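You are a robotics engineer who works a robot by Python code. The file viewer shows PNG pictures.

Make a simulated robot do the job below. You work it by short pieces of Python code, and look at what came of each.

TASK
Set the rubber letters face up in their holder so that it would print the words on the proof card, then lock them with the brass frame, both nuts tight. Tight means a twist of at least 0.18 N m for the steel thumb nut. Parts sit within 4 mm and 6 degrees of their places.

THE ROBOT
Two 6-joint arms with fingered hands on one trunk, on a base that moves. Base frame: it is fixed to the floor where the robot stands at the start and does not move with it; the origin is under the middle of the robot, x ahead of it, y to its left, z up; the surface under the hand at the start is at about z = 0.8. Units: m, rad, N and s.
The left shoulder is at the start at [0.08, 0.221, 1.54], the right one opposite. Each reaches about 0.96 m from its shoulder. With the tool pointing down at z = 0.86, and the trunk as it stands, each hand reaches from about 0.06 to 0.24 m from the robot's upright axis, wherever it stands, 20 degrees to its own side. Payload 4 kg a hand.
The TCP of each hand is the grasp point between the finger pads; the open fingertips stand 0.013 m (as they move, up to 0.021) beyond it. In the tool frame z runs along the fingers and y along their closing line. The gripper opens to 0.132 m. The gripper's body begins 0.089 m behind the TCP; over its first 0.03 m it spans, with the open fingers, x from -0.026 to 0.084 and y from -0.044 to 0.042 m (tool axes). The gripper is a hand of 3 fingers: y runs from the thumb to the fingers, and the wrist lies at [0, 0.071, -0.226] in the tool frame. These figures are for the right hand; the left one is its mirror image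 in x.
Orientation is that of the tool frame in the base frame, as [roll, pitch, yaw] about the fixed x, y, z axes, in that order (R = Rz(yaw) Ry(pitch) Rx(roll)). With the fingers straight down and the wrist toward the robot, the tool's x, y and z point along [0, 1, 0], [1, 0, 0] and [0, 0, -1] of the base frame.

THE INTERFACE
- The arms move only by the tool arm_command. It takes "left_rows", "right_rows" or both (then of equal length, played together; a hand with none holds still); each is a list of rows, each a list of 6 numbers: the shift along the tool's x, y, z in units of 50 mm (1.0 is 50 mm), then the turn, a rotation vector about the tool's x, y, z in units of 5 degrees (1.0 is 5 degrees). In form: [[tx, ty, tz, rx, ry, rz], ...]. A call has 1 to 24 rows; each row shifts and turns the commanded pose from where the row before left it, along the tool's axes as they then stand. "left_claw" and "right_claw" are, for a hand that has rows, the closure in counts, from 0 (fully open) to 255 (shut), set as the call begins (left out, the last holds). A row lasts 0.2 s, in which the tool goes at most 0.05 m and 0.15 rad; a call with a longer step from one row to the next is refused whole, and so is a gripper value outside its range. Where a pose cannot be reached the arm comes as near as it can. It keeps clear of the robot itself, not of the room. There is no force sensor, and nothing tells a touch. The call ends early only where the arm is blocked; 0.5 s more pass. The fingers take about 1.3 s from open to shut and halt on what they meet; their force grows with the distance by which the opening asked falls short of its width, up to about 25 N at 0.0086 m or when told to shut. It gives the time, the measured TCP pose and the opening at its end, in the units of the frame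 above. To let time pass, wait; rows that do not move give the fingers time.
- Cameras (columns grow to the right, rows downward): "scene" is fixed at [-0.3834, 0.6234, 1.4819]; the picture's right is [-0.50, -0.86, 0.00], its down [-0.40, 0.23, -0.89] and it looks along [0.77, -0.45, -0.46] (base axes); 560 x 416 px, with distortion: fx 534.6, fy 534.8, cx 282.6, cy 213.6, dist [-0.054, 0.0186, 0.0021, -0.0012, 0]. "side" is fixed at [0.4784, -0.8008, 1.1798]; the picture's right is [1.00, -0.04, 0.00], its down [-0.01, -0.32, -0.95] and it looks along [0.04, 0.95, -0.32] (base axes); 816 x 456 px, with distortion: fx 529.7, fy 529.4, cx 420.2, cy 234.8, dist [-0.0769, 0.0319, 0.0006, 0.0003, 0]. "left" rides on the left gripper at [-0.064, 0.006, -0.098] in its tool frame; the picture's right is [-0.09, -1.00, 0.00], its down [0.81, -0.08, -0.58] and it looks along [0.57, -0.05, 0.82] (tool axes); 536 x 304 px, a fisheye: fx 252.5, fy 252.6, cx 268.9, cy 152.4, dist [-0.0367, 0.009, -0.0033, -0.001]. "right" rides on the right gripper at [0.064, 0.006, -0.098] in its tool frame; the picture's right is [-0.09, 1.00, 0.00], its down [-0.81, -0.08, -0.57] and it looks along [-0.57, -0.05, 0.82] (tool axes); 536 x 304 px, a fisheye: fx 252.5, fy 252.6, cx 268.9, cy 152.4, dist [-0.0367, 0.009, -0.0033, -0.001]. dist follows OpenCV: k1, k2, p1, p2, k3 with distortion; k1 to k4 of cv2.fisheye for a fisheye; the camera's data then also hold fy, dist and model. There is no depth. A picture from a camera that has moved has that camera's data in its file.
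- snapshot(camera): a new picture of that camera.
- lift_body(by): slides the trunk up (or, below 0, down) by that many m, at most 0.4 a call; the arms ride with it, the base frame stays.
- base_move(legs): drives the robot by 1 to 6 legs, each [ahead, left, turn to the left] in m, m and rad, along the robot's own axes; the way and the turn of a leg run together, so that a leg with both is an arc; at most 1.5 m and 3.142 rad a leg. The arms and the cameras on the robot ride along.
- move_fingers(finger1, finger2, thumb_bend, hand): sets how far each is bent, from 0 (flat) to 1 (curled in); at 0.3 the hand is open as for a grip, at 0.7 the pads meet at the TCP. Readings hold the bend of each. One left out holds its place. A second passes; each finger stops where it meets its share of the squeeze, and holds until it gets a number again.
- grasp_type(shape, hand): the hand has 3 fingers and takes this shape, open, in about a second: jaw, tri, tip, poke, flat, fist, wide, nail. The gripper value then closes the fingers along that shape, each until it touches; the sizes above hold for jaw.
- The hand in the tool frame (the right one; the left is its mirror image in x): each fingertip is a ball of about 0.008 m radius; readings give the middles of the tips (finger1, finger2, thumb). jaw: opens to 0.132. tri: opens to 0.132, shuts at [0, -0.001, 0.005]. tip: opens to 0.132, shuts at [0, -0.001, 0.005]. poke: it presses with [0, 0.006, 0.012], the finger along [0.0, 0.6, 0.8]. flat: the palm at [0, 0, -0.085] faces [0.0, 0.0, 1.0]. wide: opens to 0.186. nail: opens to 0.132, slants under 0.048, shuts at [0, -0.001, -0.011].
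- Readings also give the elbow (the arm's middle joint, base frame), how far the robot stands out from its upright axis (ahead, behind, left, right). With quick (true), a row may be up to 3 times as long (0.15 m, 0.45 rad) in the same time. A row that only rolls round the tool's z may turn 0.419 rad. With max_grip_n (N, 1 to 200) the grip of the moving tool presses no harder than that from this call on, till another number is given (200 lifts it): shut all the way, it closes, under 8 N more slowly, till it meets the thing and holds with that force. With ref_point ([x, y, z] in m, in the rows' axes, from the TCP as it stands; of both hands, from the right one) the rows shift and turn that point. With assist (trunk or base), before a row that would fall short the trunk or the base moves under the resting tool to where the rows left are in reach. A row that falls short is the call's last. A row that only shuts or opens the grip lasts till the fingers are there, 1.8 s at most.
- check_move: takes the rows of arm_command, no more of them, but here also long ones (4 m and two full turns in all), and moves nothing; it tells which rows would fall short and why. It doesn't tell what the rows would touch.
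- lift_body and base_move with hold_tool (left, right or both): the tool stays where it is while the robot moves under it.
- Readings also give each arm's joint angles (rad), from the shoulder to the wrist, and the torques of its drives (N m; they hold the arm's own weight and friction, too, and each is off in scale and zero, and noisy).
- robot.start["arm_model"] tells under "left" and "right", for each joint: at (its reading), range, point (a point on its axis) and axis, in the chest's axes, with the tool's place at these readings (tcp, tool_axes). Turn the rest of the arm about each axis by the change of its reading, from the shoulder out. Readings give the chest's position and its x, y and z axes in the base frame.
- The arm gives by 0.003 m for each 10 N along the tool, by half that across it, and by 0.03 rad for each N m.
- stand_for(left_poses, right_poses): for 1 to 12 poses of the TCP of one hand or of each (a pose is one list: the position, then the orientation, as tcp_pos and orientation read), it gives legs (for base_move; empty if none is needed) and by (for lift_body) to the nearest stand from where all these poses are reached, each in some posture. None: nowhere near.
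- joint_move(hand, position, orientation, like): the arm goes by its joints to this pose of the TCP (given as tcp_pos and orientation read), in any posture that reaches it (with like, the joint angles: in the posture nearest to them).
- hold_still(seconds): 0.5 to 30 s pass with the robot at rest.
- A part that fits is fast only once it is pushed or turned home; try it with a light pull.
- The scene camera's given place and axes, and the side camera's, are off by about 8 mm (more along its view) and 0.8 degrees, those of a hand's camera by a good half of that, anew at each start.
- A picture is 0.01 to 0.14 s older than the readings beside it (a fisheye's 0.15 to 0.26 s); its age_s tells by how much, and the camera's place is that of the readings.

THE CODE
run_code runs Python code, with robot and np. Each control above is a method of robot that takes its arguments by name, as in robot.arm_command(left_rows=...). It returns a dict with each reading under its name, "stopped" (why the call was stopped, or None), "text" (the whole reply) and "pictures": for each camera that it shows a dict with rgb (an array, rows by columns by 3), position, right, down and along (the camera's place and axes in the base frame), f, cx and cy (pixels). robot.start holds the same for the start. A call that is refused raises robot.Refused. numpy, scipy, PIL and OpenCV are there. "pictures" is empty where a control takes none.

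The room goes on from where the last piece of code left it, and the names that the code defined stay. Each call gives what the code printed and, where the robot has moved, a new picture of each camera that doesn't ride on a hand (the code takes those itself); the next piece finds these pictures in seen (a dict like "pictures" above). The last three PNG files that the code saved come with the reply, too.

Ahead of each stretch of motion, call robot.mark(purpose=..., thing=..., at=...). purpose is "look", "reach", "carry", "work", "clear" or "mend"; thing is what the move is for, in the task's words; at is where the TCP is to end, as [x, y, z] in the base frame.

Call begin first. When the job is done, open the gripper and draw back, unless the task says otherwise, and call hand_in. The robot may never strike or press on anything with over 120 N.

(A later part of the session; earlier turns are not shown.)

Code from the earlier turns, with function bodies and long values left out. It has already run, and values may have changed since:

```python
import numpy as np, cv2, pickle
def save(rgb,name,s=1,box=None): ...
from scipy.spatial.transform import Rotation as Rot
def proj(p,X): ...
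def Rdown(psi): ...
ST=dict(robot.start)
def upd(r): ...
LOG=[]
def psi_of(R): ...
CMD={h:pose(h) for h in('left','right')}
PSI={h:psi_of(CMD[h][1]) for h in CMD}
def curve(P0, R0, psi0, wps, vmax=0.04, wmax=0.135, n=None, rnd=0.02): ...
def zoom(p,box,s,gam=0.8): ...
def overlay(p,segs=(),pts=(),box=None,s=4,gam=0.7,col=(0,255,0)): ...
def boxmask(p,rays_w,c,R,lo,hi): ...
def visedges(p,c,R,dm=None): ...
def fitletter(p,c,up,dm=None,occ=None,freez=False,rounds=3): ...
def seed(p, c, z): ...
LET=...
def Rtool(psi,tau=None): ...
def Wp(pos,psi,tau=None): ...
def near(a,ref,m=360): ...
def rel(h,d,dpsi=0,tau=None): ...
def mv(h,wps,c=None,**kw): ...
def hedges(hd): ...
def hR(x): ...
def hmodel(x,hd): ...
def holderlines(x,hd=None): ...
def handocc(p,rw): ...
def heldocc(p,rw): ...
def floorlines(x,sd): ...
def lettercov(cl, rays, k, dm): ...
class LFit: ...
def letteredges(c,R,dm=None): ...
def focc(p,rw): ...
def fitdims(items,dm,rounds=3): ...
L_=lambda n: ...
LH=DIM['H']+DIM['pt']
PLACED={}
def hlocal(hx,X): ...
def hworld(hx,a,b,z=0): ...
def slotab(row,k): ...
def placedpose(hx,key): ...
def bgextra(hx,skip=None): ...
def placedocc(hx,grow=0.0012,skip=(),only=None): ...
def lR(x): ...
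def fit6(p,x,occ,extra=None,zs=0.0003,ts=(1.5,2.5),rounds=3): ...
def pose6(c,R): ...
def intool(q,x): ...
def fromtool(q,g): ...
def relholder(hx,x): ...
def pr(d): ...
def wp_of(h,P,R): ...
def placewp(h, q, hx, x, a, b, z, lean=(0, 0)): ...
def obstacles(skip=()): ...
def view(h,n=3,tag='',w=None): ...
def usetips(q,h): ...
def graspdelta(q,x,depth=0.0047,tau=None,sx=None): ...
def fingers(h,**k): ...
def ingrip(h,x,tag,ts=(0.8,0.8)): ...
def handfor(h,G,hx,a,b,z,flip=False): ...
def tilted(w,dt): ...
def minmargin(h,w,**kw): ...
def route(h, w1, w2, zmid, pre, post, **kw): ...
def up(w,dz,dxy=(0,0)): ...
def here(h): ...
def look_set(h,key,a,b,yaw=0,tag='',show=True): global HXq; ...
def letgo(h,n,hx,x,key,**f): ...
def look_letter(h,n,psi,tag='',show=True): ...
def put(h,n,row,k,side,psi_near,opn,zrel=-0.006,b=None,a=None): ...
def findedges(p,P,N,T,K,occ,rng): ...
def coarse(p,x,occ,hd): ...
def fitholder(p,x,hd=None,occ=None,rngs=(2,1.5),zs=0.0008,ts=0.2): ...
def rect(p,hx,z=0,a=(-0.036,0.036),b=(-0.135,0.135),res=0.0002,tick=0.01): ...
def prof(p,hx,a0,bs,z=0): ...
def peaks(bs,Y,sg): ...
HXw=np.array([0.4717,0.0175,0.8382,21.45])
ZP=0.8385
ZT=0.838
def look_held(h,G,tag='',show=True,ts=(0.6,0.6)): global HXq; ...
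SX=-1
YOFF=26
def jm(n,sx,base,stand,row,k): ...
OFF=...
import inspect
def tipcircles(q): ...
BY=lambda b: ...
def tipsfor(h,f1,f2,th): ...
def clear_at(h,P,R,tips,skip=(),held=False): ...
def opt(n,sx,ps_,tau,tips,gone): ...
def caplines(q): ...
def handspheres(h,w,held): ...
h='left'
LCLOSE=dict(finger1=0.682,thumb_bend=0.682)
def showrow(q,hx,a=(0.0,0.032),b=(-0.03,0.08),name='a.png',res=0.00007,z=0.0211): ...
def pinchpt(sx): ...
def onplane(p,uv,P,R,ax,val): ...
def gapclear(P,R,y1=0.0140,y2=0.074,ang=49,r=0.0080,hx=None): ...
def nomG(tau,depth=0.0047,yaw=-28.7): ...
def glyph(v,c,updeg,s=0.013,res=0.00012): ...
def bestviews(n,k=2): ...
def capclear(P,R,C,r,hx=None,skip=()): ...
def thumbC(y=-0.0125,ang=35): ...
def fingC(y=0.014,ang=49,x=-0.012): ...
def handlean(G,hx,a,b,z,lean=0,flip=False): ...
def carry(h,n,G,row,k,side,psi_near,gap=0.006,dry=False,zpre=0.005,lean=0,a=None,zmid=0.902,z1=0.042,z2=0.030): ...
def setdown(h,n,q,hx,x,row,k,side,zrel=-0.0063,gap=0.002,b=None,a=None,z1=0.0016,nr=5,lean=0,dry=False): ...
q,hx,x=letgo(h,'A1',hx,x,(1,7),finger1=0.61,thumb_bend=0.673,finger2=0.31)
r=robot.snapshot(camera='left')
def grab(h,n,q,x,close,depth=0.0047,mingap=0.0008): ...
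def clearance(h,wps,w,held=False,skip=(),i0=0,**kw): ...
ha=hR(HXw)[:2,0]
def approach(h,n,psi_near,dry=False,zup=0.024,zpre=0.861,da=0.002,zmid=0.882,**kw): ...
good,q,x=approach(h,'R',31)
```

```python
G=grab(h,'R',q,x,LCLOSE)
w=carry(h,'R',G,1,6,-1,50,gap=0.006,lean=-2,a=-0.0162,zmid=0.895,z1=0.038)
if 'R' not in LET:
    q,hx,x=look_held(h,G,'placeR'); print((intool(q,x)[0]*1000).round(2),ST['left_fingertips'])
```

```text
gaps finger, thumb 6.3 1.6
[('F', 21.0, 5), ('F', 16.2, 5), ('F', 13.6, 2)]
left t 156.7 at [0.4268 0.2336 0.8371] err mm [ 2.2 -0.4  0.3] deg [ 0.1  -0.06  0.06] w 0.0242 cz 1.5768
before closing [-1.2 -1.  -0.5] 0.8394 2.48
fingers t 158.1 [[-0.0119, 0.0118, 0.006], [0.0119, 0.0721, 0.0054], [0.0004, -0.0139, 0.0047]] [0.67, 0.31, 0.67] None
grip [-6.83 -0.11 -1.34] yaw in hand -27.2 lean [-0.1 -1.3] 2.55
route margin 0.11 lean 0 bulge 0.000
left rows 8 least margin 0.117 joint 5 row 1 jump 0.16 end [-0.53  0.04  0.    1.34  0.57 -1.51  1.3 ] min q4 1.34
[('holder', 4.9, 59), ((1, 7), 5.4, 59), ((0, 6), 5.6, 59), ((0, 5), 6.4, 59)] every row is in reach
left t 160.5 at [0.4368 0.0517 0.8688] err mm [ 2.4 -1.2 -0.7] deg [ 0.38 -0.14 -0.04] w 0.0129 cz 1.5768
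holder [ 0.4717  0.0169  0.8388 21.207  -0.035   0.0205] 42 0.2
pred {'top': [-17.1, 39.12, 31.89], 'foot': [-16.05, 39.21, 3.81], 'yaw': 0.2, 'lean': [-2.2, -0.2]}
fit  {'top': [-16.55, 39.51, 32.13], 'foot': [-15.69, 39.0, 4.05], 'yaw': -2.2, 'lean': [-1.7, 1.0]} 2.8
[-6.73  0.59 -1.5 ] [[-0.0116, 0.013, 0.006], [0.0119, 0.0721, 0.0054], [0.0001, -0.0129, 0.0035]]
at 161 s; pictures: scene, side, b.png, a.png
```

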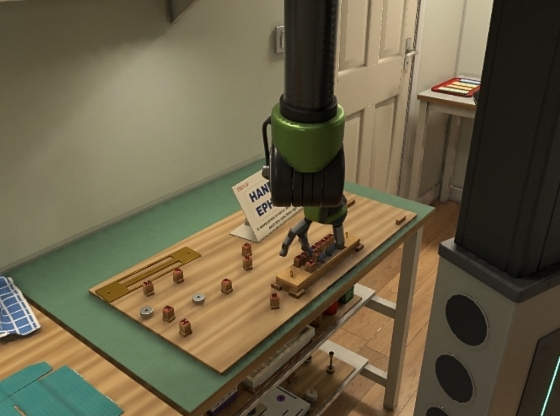

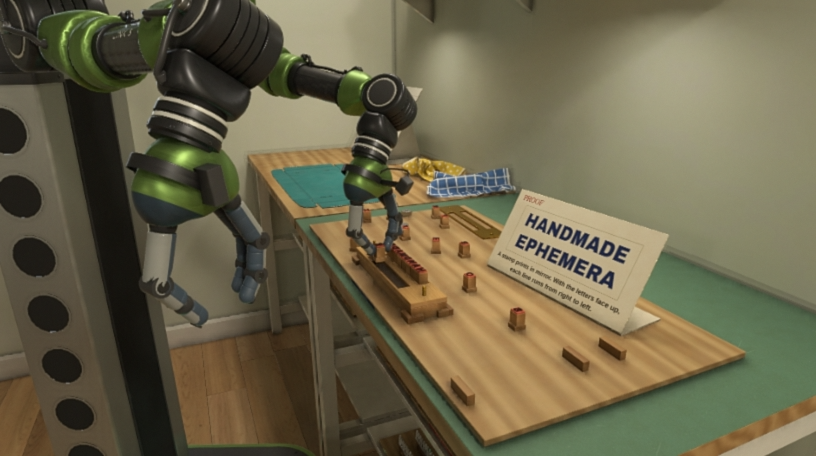

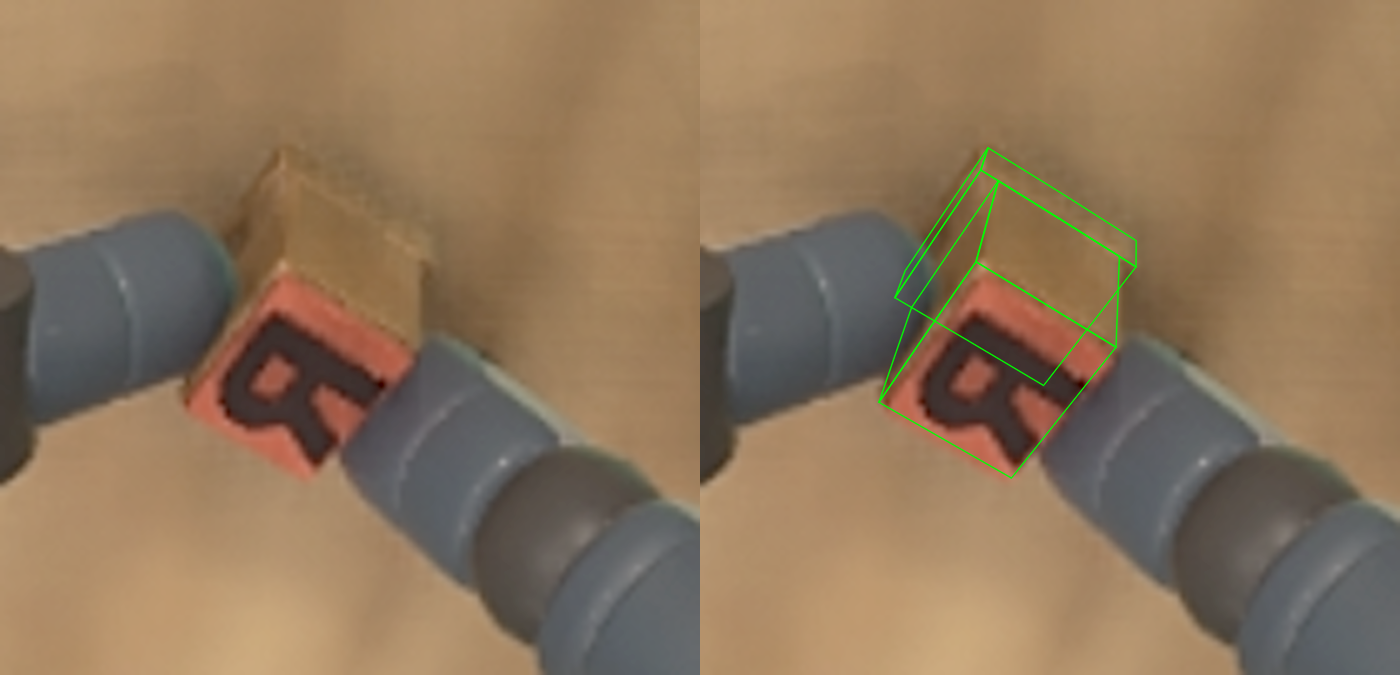

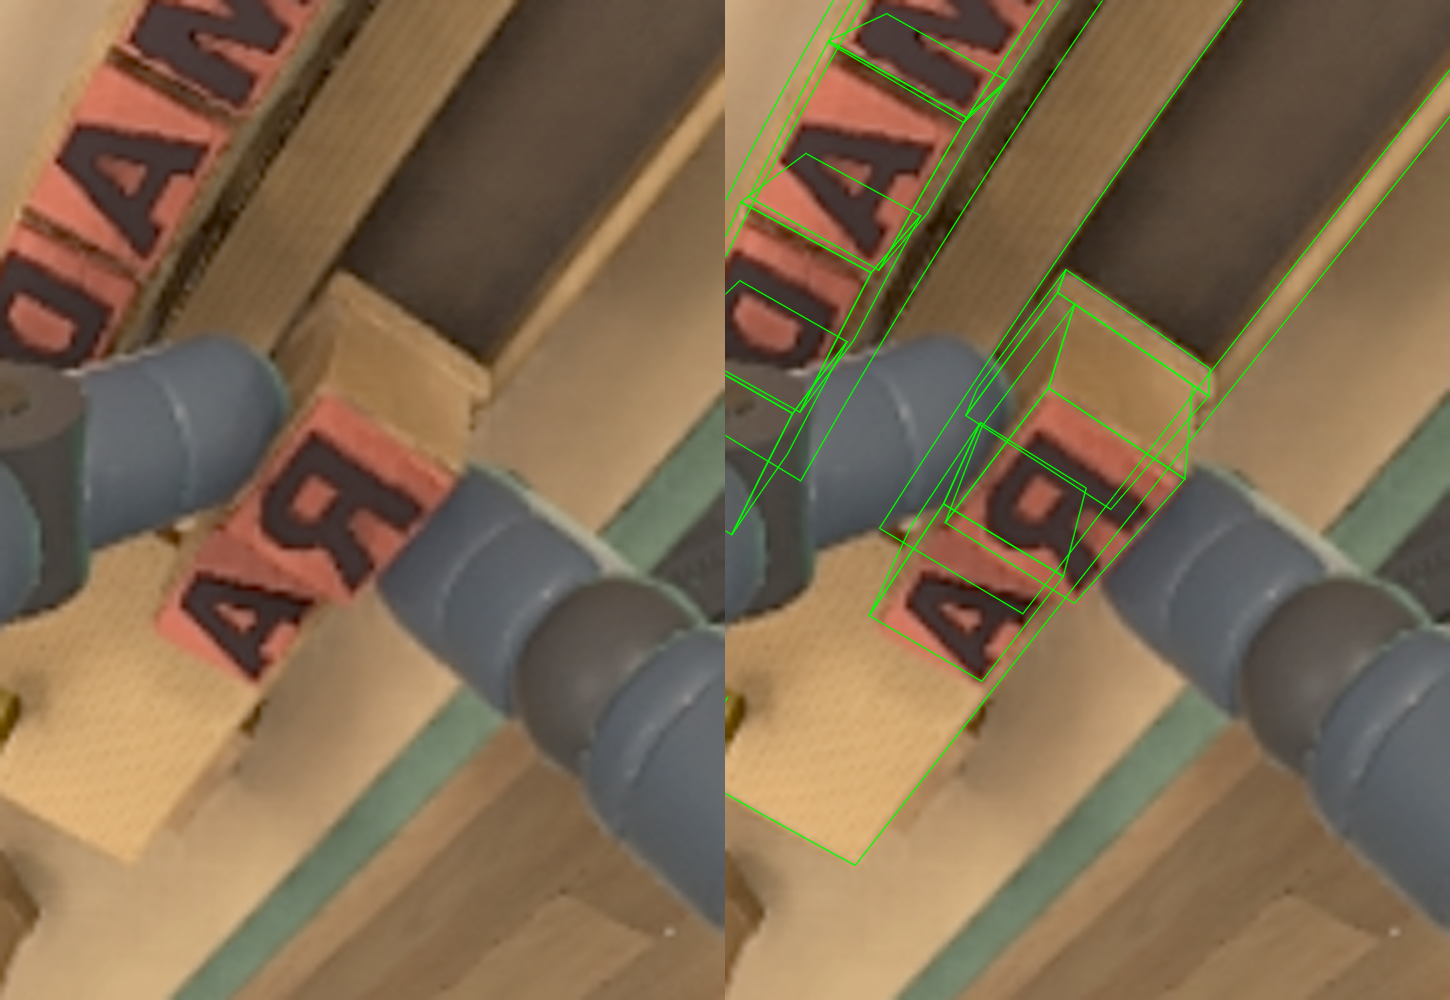

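```python
ok,q,hx,x=setdown(h,'R',q,hx,x,1,6,-1,-0.0035,gap=0.0025,b=0.0452,a=-0.0162,lean=-2,nr=4)
```

```text
clearance thumb, finger, idle (2.7, 0.2, 22.4)
at 161 s; pictures: none, as the robot has not moved
```

```python
ok,q,hx,x=setdown(h,'R',q,hx,x,1,6,-1,-0.003,gap=0.0025,b=0.0452,a=-0.0162,lean=-4,nr=4)
```

```text
clearance thumb, finger, idle (3.2, -0.0, 22.7)
at 161 s; pictures: none, as the robot has not moved
```

```python
T=np.array(ST[h+'_fingertips'])
for lean,z in((0,-0.003),(-2,-0.003),(-3,-0.003),(-4,-0.003),(-2,-0.0025)):
    w=placewp(h,q,hx,x,-0.0162,0.0445,z,(lean,0)); P=w[0]+q['tcp']-q['cmd'][0]; R=Rdown(w[1])@Rot.from_rotvec(w[2]).as_matrix()
    print(lean,z,[(k,capclear(P,R,fingC(T[0,1]+0.0005),0.008,hx,skip=[j for j in PLACED if j!=k])) for k in((0,6),(0,7),(1,7))],(hlocal(hx,P+R@fingC(T[0,1]+0.0005)[0])*1000).round(1))
```

```text
0 -0.003 [((0, 6), -0.7), ((0, 7), 0.6), ((1, 7), 1.4)] [-1.9 46.7 19.6]
-2 -0.003 [((0, 6), 0.5), ((0, 7), 1.8), ((1, 7), 0.9)] [-2.7 46.7 20.1]
-3 -0.003 [((0, 6), 1.1), ((0, 7), 2.3), ((1, 7), 0.7)] [-3.1 46.7 20.3]
-4 -0.003 [((0, 6), 1.7), ((0, 7), 2.9), ((1, 7), 0.5)] [-3.5 46.7 20.5]
-2 -0.0025 [((0, 6), 0.8), ((0, 7), 2.1), ((1, 7), 1.0)] [-2.7 46.7 20.6]
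at 161 s; pictures: none, as the robot has not moved
```

```python
def setdown(h,n,q,hx,x,row,k,side,zrel=-0.003,gap=0.002,b=None,a=None,z1=0.0016,nr=4,lean=-3,dry=False):
    a_,b_=slotab(row,k); a=a_ if a is None else a
    L=(lean,0)
    w=[placewp(h,q,hx,x,a,b+side*gap,z1,L),placewp(h,q,hx,x,a,b+side*gap*0.8,max(-0.002,zrel+0.001),L),placewp(h,q,hx,x,a,b,zrel,L)]
    P=w[-1][0]+q['tcp']-q['cmd'][0]; R=Rdown(w[-1][1])@Rot.from_rotvec(w[-1][2]).as_matrix(); T=np.array(ST[h+'_fingertips']); sk=[(row,k-side)]
    cl=(capclear(P,R,thumbC(T[2,1]),0.009,hx),capclear(P,R,fingC(T[0,1]+0.0005),0.008,hx,skip=sk),capclear(P,R,fingC(T[1,1],np.interp(T[1,1],[0.014,0.033,0.074],[49,35,-8]),0.012),0.008,hx))
    print('clearance thumb, finger, idle',cl)
    if dry or min(cl)<0.5: return False,q,hx,x
    robot.mark(purpose='carry',thing='rubber letter %s into the slot'%n[0],at=w[-1][0].round(4).tolist())
    mv(h,w,n=nr,settle=3)
    q1,hx1,x1=look_held(h,intool(q,x),'in'+n); d=relholder(hx1,x1)
    ok=abs(d['foot'][0]-a)<0.0012 and abs(d['foot'][1]-b)<0.0013 and abs(d['foot'][2]-zrel)<0.0011 and np.abs(d['lean']-[lean,0]).max()<2.5
    print('target',round(a*1000,1),round(b*1000,1),'OK' if ok else 'CHECK'); return ok,q1,hx1,x1
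ok,q,hx,x=setdown(h,'R',q,hx,x,1,6,-1,-0.003,gap=0.0025,b=0.045,a=-0.0162,lean=-3)
```

```text
clearance thumb, finger, idle (3.1, 1.1, 22.4)
left t 162.0 at [0.4327 0.0569 0.8623] err mm [ 1.5 -0.5 -0.1] deg [0.15 0.12 0.31] w 0.0129 cz 1.5768
holder [ 0.4707  0.0177  0.8387 21.0155 -0.026   0.022 ] 50 0.2
pred {'top': [-17.49, 44.21, 25.18], 'foot': [-16.1, 44.18, -2.89], 'yaw': 0.4, 'lean': [-2.8, 0.1]}
fit  {'top': [-17.46, 44.24, 25.37], 'foot': [-16.14, 44.08, -2.7], 'yaw': 0.4, 'lean': [-2.7, 0.3]} 2.69
target -16.2 45.0 OK
at 162 s; pictures: scene, side, a.png
```

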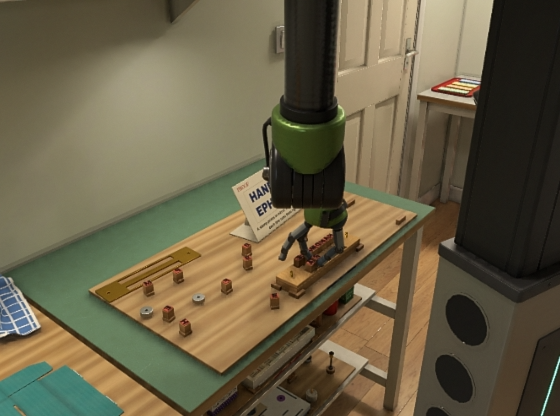

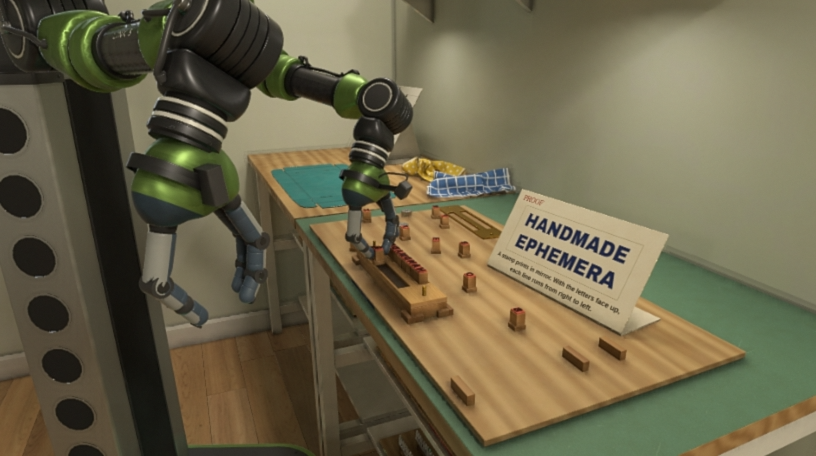

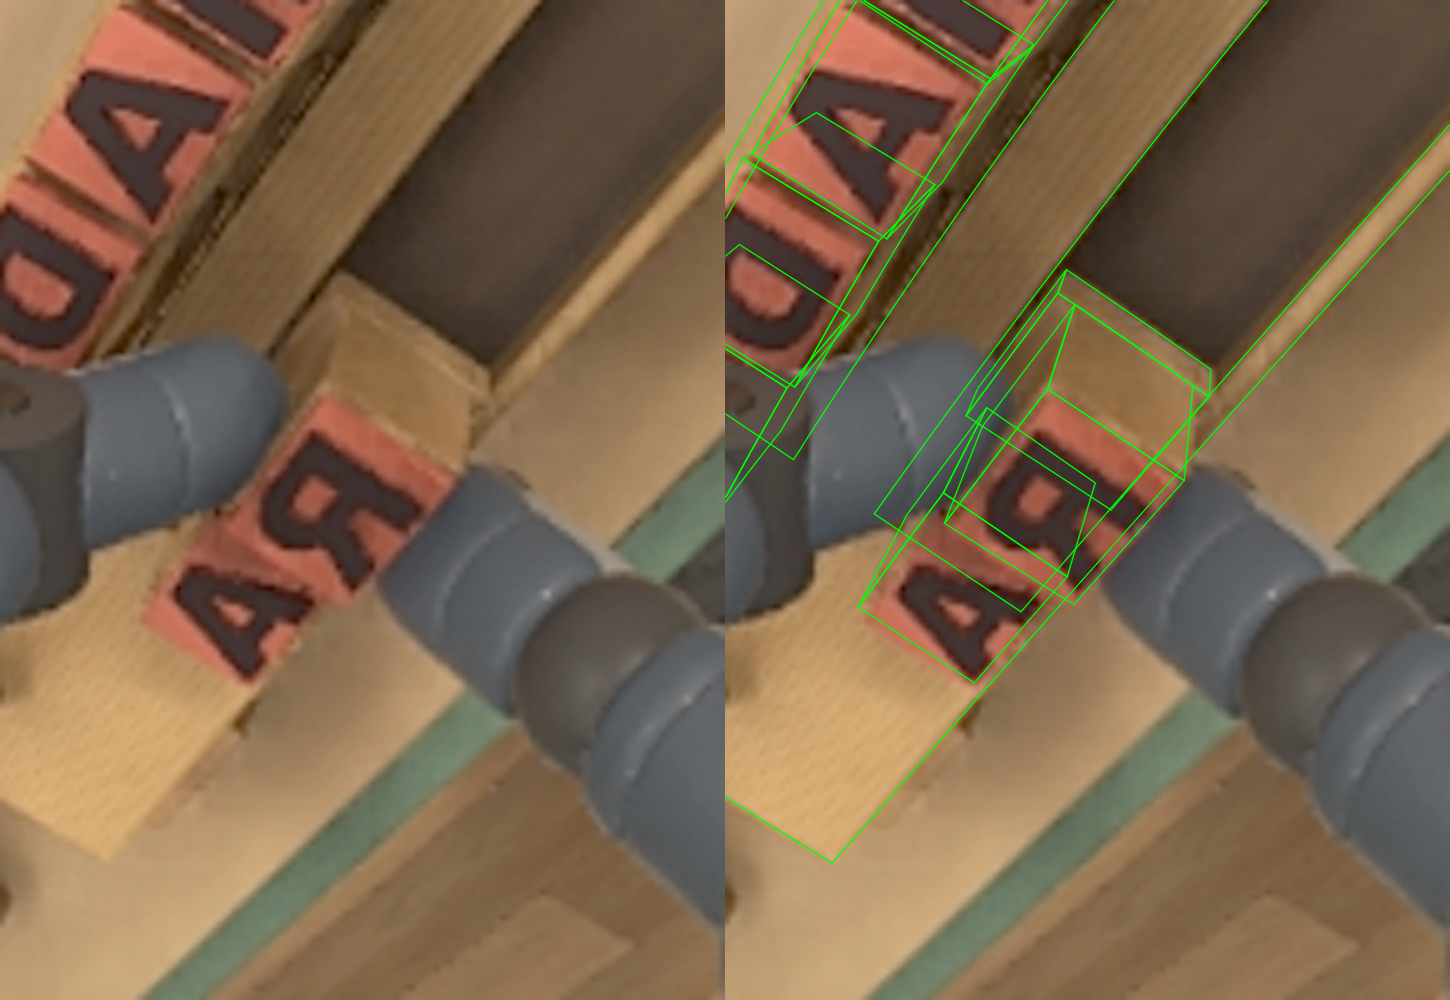

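```python
LREL=dict(finger1=0.664,thumb_bend=0.612)
q,hx,x=letgo(h,'R',hx,x,(1,6),**LREL); _=showrow(q,hx,a=(-0.032,0.032),name='c.png')
```

```text
fingers t 163.1 [[-0.0124, 0.0146, 0.005], [0.0119, 0.0721, 0.0054], [0.0002, -0.0239, 0.0045]] [0.66, 0.31, 0.61] None
set (1, 6) {'top': [-16.09, 44.14, 21.81], 'foot': [-16.08, 44.04, -6.29], 'yaw': 1.4, 'lean': [-0.0, 0.2]} 2.7
at 163 s; pictures: scene, side, b.png, c.png
```

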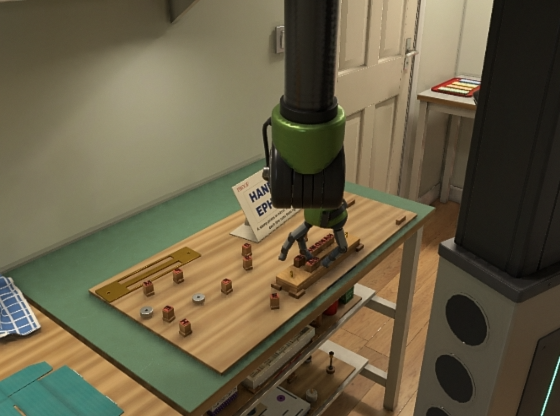

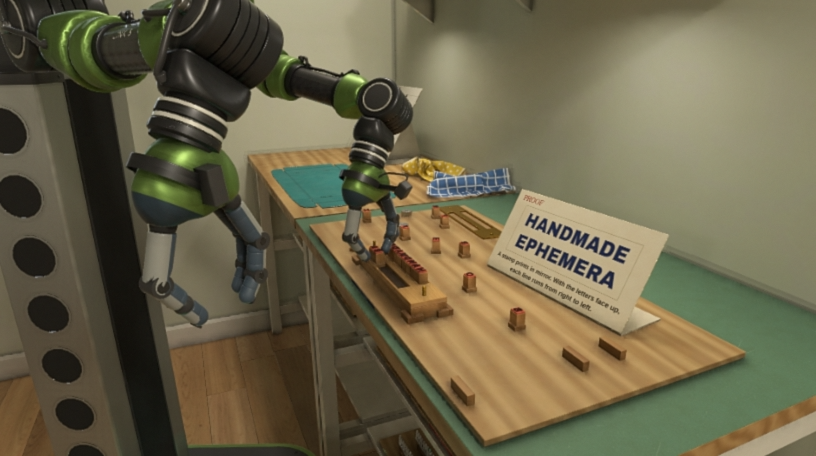

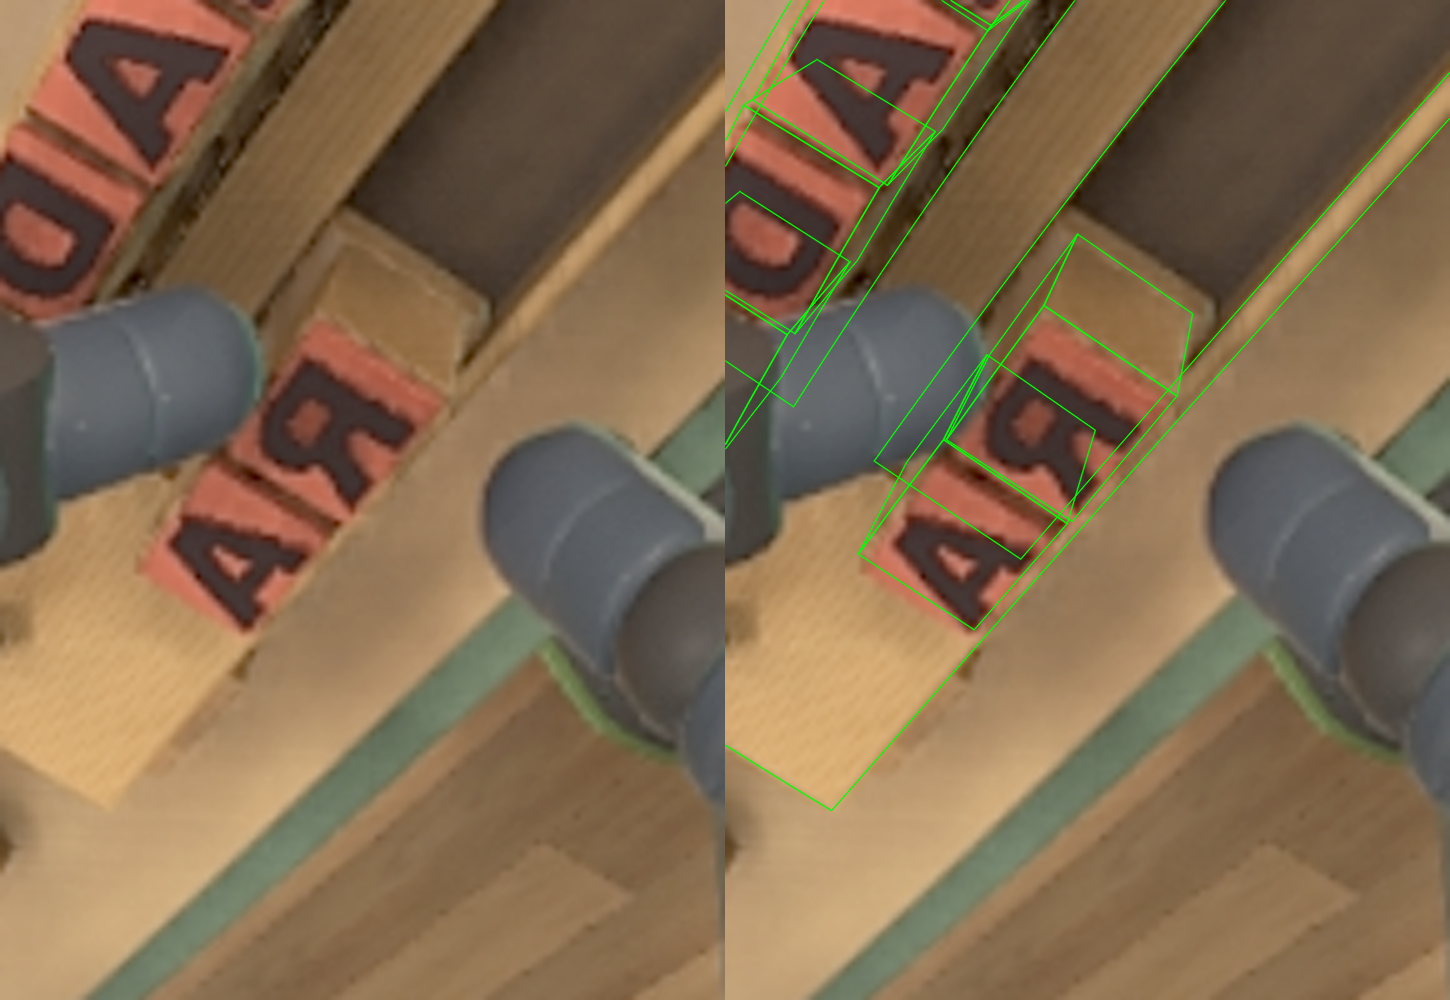

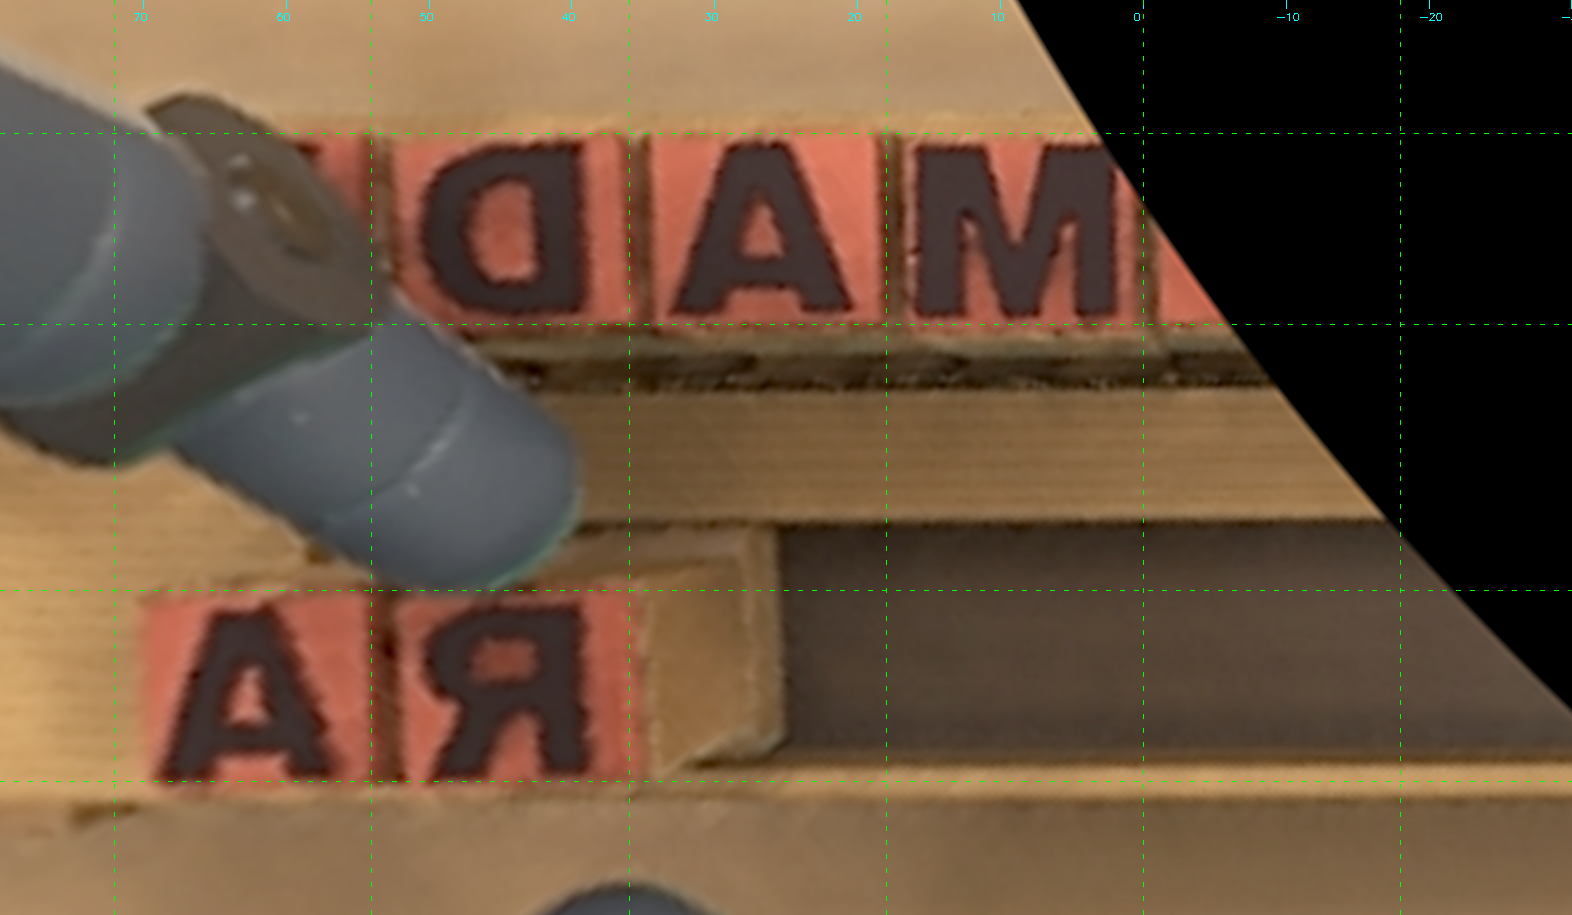

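```python
def glyphcheck(q,x,name='c.png'):
    # the glyph as it would stand in the holder: finger side up
    psi=near(x[3],psi_of(q['R'])+SX*YOFF,180); save(glyph(q,x,psi,res=0.0001),name)
PLACED[(1,6)]=(-0.0162,0.044,1.4)
good,q,x=approach(h,'E4',-156,zup=0.022)
if good: glyphcheck(q,x)
```

```text
route margin 0.10 lean 4 bulge 0.000
left rows 30 least margin 0.099 joint 5 row 11 jump 0.14 end [-0.35  0.1   0.    1.24 -0.49 -0.95 -2.17] min q4 1.24
[((1, 7), 5.1, 14), ((1, 6), 6.5, 8), ((0, 7), 7.0, 17), ('E4', 12.0, 59)] every row is in reach
left t 170.5 at [0.5535 0.1605 0.8613] err mm [ 1.5 -1.6  0.2] deg [ 0.14  0.12 -0.03] w 0.0255 cz 1.5769
E4 [   0.5465    0.166     0.8385 -182.5444] res 2.79 vs map mm [-2.9 -0.6] -0.5 delta [ -2.8  -0.1 -23.3] -0.5
at 171 s; pictures: scene, side, a.png, c.png
```

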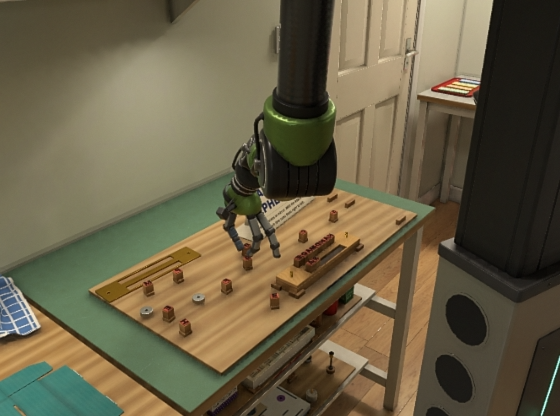

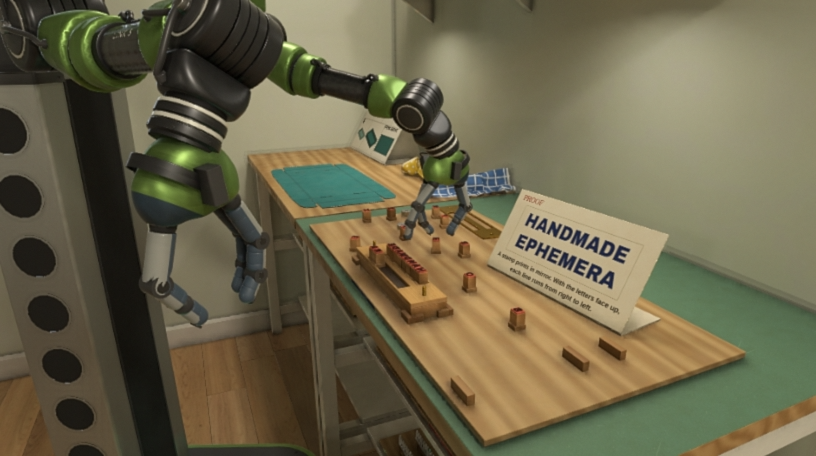

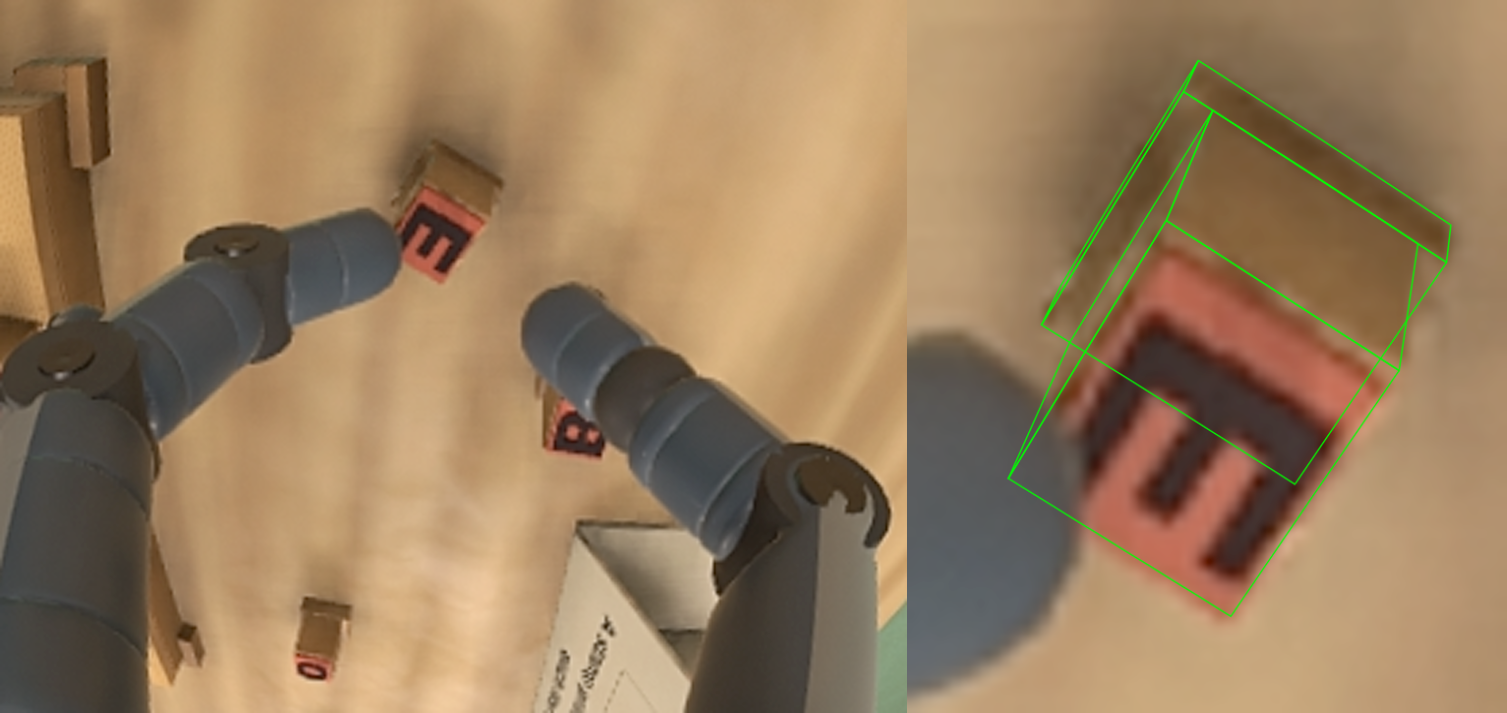

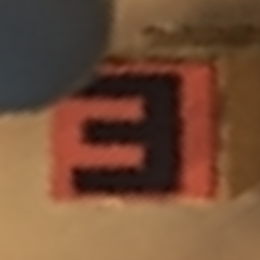

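```python
def pinchpt(sx): return np.array([sx*0.0061,0.0010,0.0047])
G=grab(h,'E4',q,x,LCLOSE,depth=0.0043)
w=carry(h,'E4',G,1,5,-1,50,gap=0.007,lean=-3,a=-0.0162,zmid=0.902,z1=0.040)
if 'E4' not in LET:
    q,hx,x=look_held(h,G,'placeE4'); print((intool(q,x)[0]*1000).round(2),ST['left_fingertips'])
```

```text
gaps finger, thumb -0.0 9.1
[('holder', 18.5, 5), ('holder', 12.7, 5), ('holder', 15.7, 5)]
left t 171.7 at [0.5489 0.1602 0.8375] err mm [ 1.  -1.9 -0.7] deg [-0.01  0.17 -0.04] w 0.0255 cz 1.5769
before closing [ 0.8 -2.8 -0.7] 0.8385 2.61
fingers t 173.1 [[-0.0122, 0.0151, 0.0056], [0.0119, 0.0721, 0.0054], [0.0002, -0.0113, 0.004]] [0.66, 0.31, 0.68] None
grip [-6.17 -1.73 -0.6 ] yaw in hand -19.5 lean [ 1.4 -2.2] 3.47
route margin 0.08 lean 8 bulge 0.000
left rows 29 least margin 0.083 joint 5 row 17 jump 0.15 end [-0.55  0.08  0.    1.29  0.57 -1.55  1.19] min q4 1.23
[((0, 5), 2.8, 59), ((0, 4), 3.0, 59), ('holder', 4.8, 59), ((1, 6), 5.3, 59)] every row is in reach
left t 180.3 at [0.4464 0.0356 0.8707] err mm [ 2.4 -1.6 -0.3] deg [ 0.06 -0.1   0.  ] w 0.0129 cz 1.5769
holder [ 0.4707  0.0175  0.8385 21.1175 -0.0196  0.0164] 55 0.21
pred {'top': [-16.26, 19.36, 32.82], 'foot': [-14.76, 19.39, 4.76], 'yaw': 0.3, 'lean': [-3.1, -0.0]}
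fit  {'top': [-15.84, 22.83, 32.82], 'foot': [-14.08, 22.67, 4.78], 'yaw': -8.0, 'lean': [-3.6, 0.3]} 3.43
[-3.06 -0.16 -0.52] [[-0.0122, 0.0142, 0.0057], [0.0119, 0.0721, 0.0054], [-0.0002, -0.0113, 0.0035]]
at 180 s; pictures: scene, side, b.png, a.png
```

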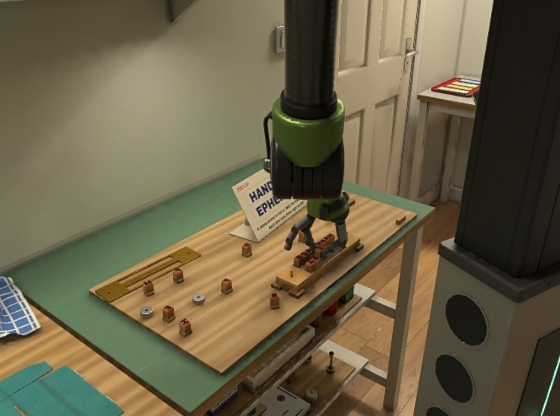

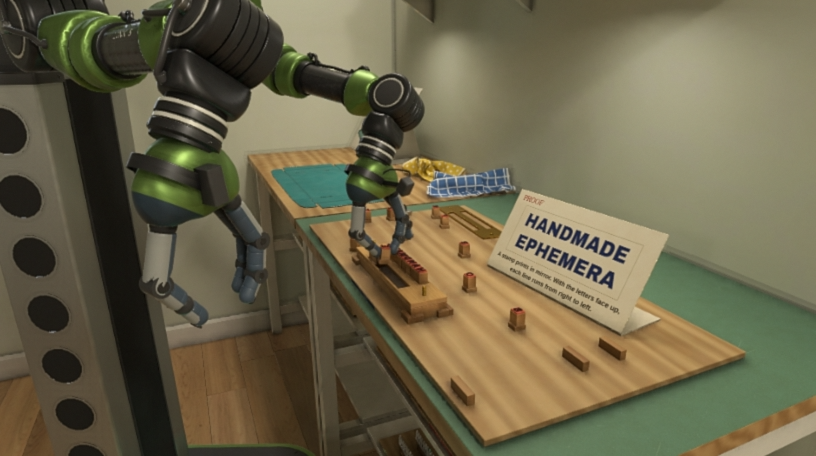

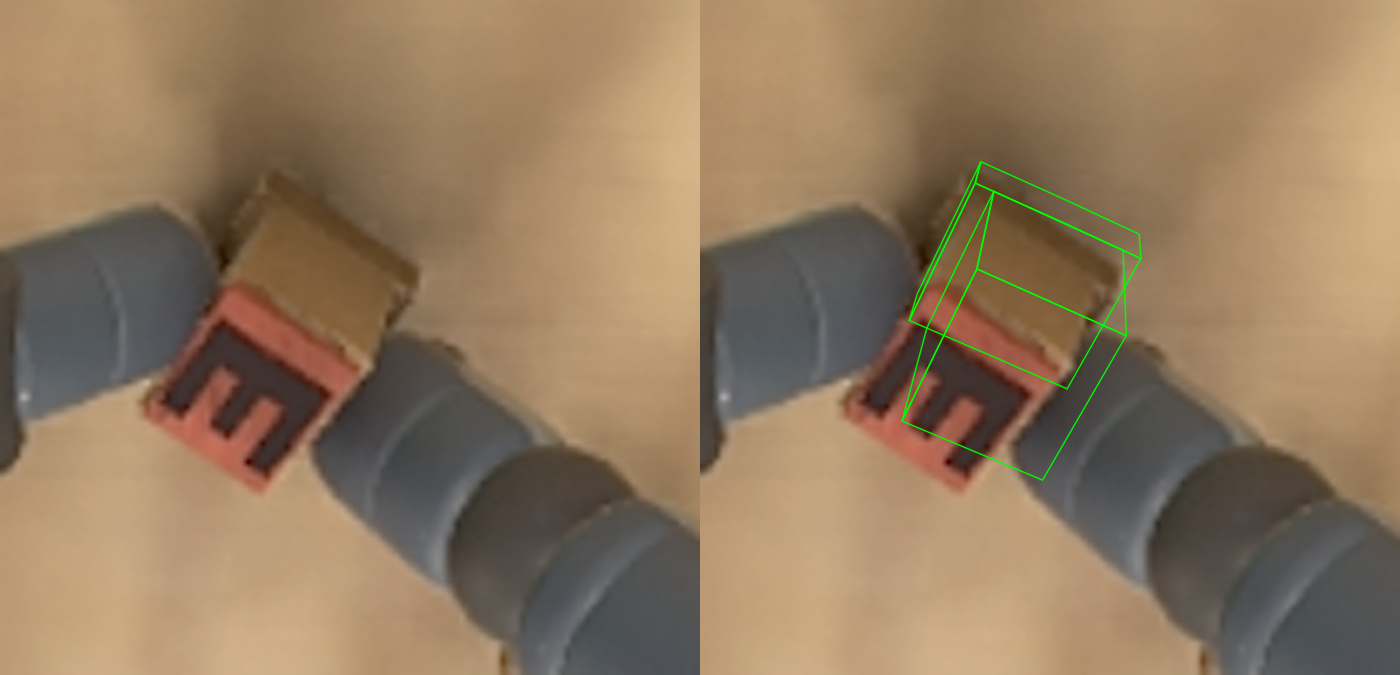

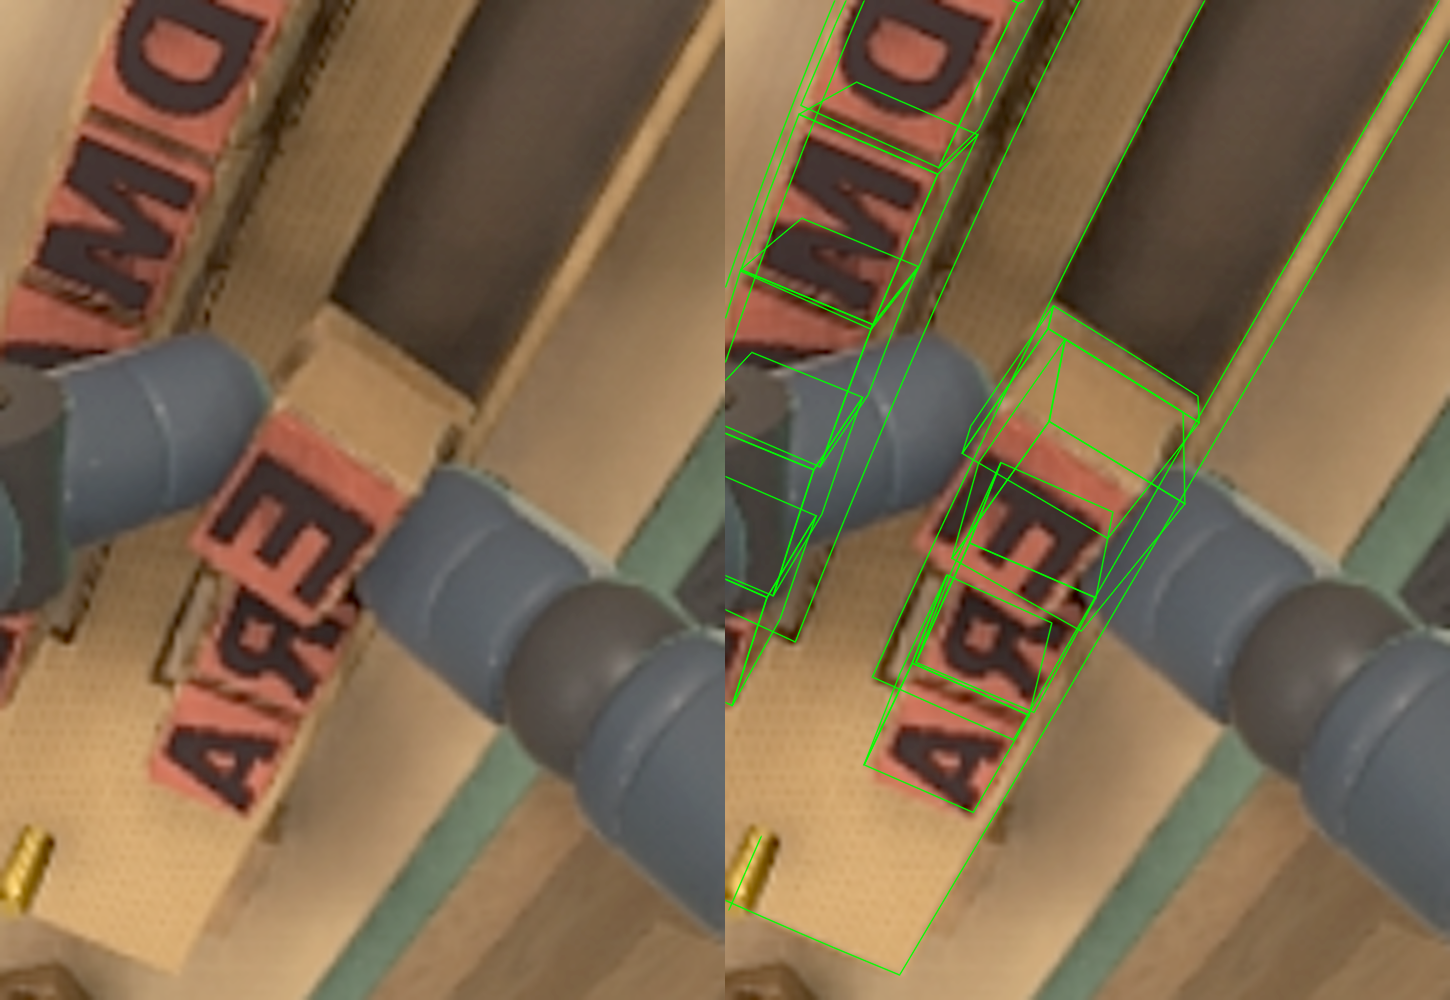

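```python
def redseed(q,x0,rad=0.016,res=0.0003):
    # centre of the largest red-and-black patch of letter size near x0, in its top plane
    R=lR(x0); s=np.arange(-rad,rad,res); A,B=np.meshgrid(s,s,indexing='ij'); X=np.stack([A,B,0*A],-1)@R.T+x0[:3]; uv=proj(q,X).astype(np.float32)
    im=cv2.remap(q['rgb'],uv[...,0],uv[...,1],cv2.INTER_LINEAR).astype(float)
    m=((im[...,0]>1.45*im[...,1])&(im[...,2]>0.7*im[...,1])&(im[...,0]>110)).astype(np.float32)
    k=np.ones((int(0.0134/res),int(0.0157/res)),np.float32); k[4:-4,5:-5]=0.15
    sc=cv2.filter2D(m,-1,k,borderType=cv2.BORDER_CONSTANT)-0.0*m; w=np.exp(-(A**2+B**2)/(2*0.012**2)); i,j=np.unravel_index(np.argmax(sc*w),sc.shape)
    return x0[:3]+R@[s[i],s[j],0]
def refit_held(q,hx,x0,show=True,ts=(6,6)):
    x1=np.array(x0,float)
    occ=lambda p,rw:focc(p,rw)|(placedocc(hx,0.0008)(p,rw)&~boxmask(p,rw,x1[:3],lR(x1),(-0.0073,-0.0086,-0.028),(0.0073,0.0086,0)))
    x,e,L=fit6(q,x1,occ,bgextra(hx),ts=ts,rounds=4)
    print('fit ',pr(relholder(hx,x)),round(e,2),'in hand',(intool(q,x)[0]*1000).round(2))
    if show: save(np.hstack([overlay(q,[],[],(215,65,315,175),7,0.7),overlay(q,visedges(q,x[:3],lR(x)),[],(215,65,315,175),7,0.7)]),'a.png')
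    return x,e
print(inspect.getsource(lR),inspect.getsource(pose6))
# start: foot where the last fit had it, top where the red pad is seen
top=x[:3]+q['R']@np.array([-0.0017,0.0045,0]); foot=x[:3]-lR(x)[:,2]*LH
z=(top-foot)/np.linalg.norm(top-foot); ax=lR(x)[:,0]-z*(z@lR(x)[:,0]); ax/=np.linalg.norm(ax)
x0=pose6(top,np.c_[ax,np.cross(z,ax),z]); x2,e=refit_held(q,hx,x0)
```

```text
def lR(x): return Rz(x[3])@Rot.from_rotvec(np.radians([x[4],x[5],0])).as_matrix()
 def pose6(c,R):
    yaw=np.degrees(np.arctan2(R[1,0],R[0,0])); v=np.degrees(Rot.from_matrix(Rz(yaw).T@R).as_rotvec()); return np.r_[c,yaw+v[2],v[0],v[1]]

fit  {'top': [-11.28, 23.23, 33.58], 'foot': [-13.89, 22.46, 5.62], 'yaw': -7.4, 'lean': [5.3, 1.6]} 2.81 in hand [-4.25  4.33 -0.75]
at 180 s; pictures: a.png
```

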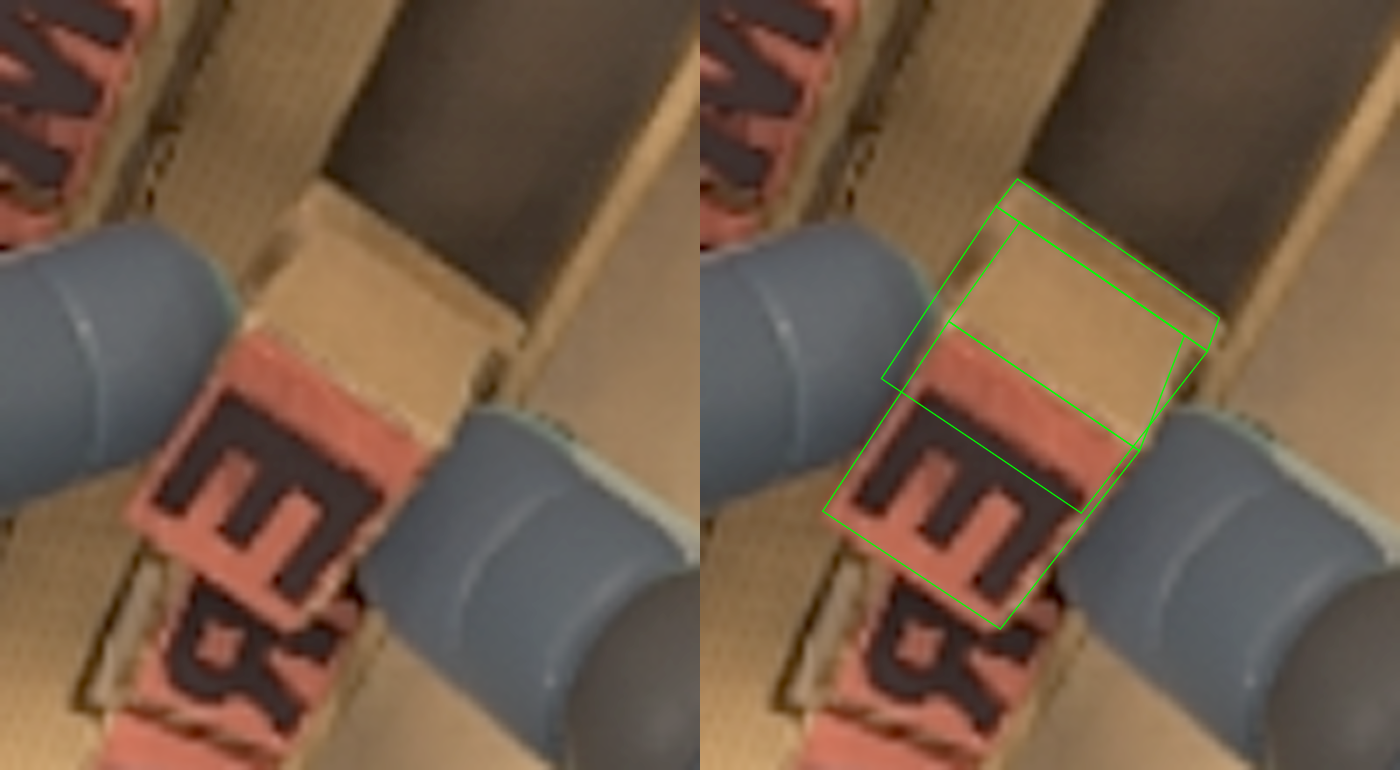

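```python
x=x2
vs=[[p for p in LOG if p['tag']==t][-1]['view'] for t in('atR','gripR','atE4','gripE4')]
save(np.hstack([overlay(v,tipcircles(v),[],(205,70,315,180),3.6,0.7) for v in vs]),'a.png')
for v in vs: print(v['tag'],v['tcp'],v['cmd'],v['age_s'] if 'age_s' in v else None)
```

```text
atR [0.42665089 0.23308952 0.83746396] (array([0.42457892, 0.23396515, 0.83679472]), np.float64(29.68481271442972)) 0.178
gripR [0.42672544 0.23329476 0.83728198] (array([0.42457892, 0.23396515, 0.83679472]), np.float64(29.68481271442972)) 0.178
atE4 [0.54919855 0.16060552 0.83788486] (array([0.54788035, 0.16212494, 0.8381701 ]), np.float64(-156.53922167093882)) 0.179
gripE4 [0.54909927 0.16040276 0.83784243] (array([0.54788035, 0.16212494, 0.8381701 ]), np.float64(-156.53922167093882)) 0.179
at 180 s; pictures: a.png
```

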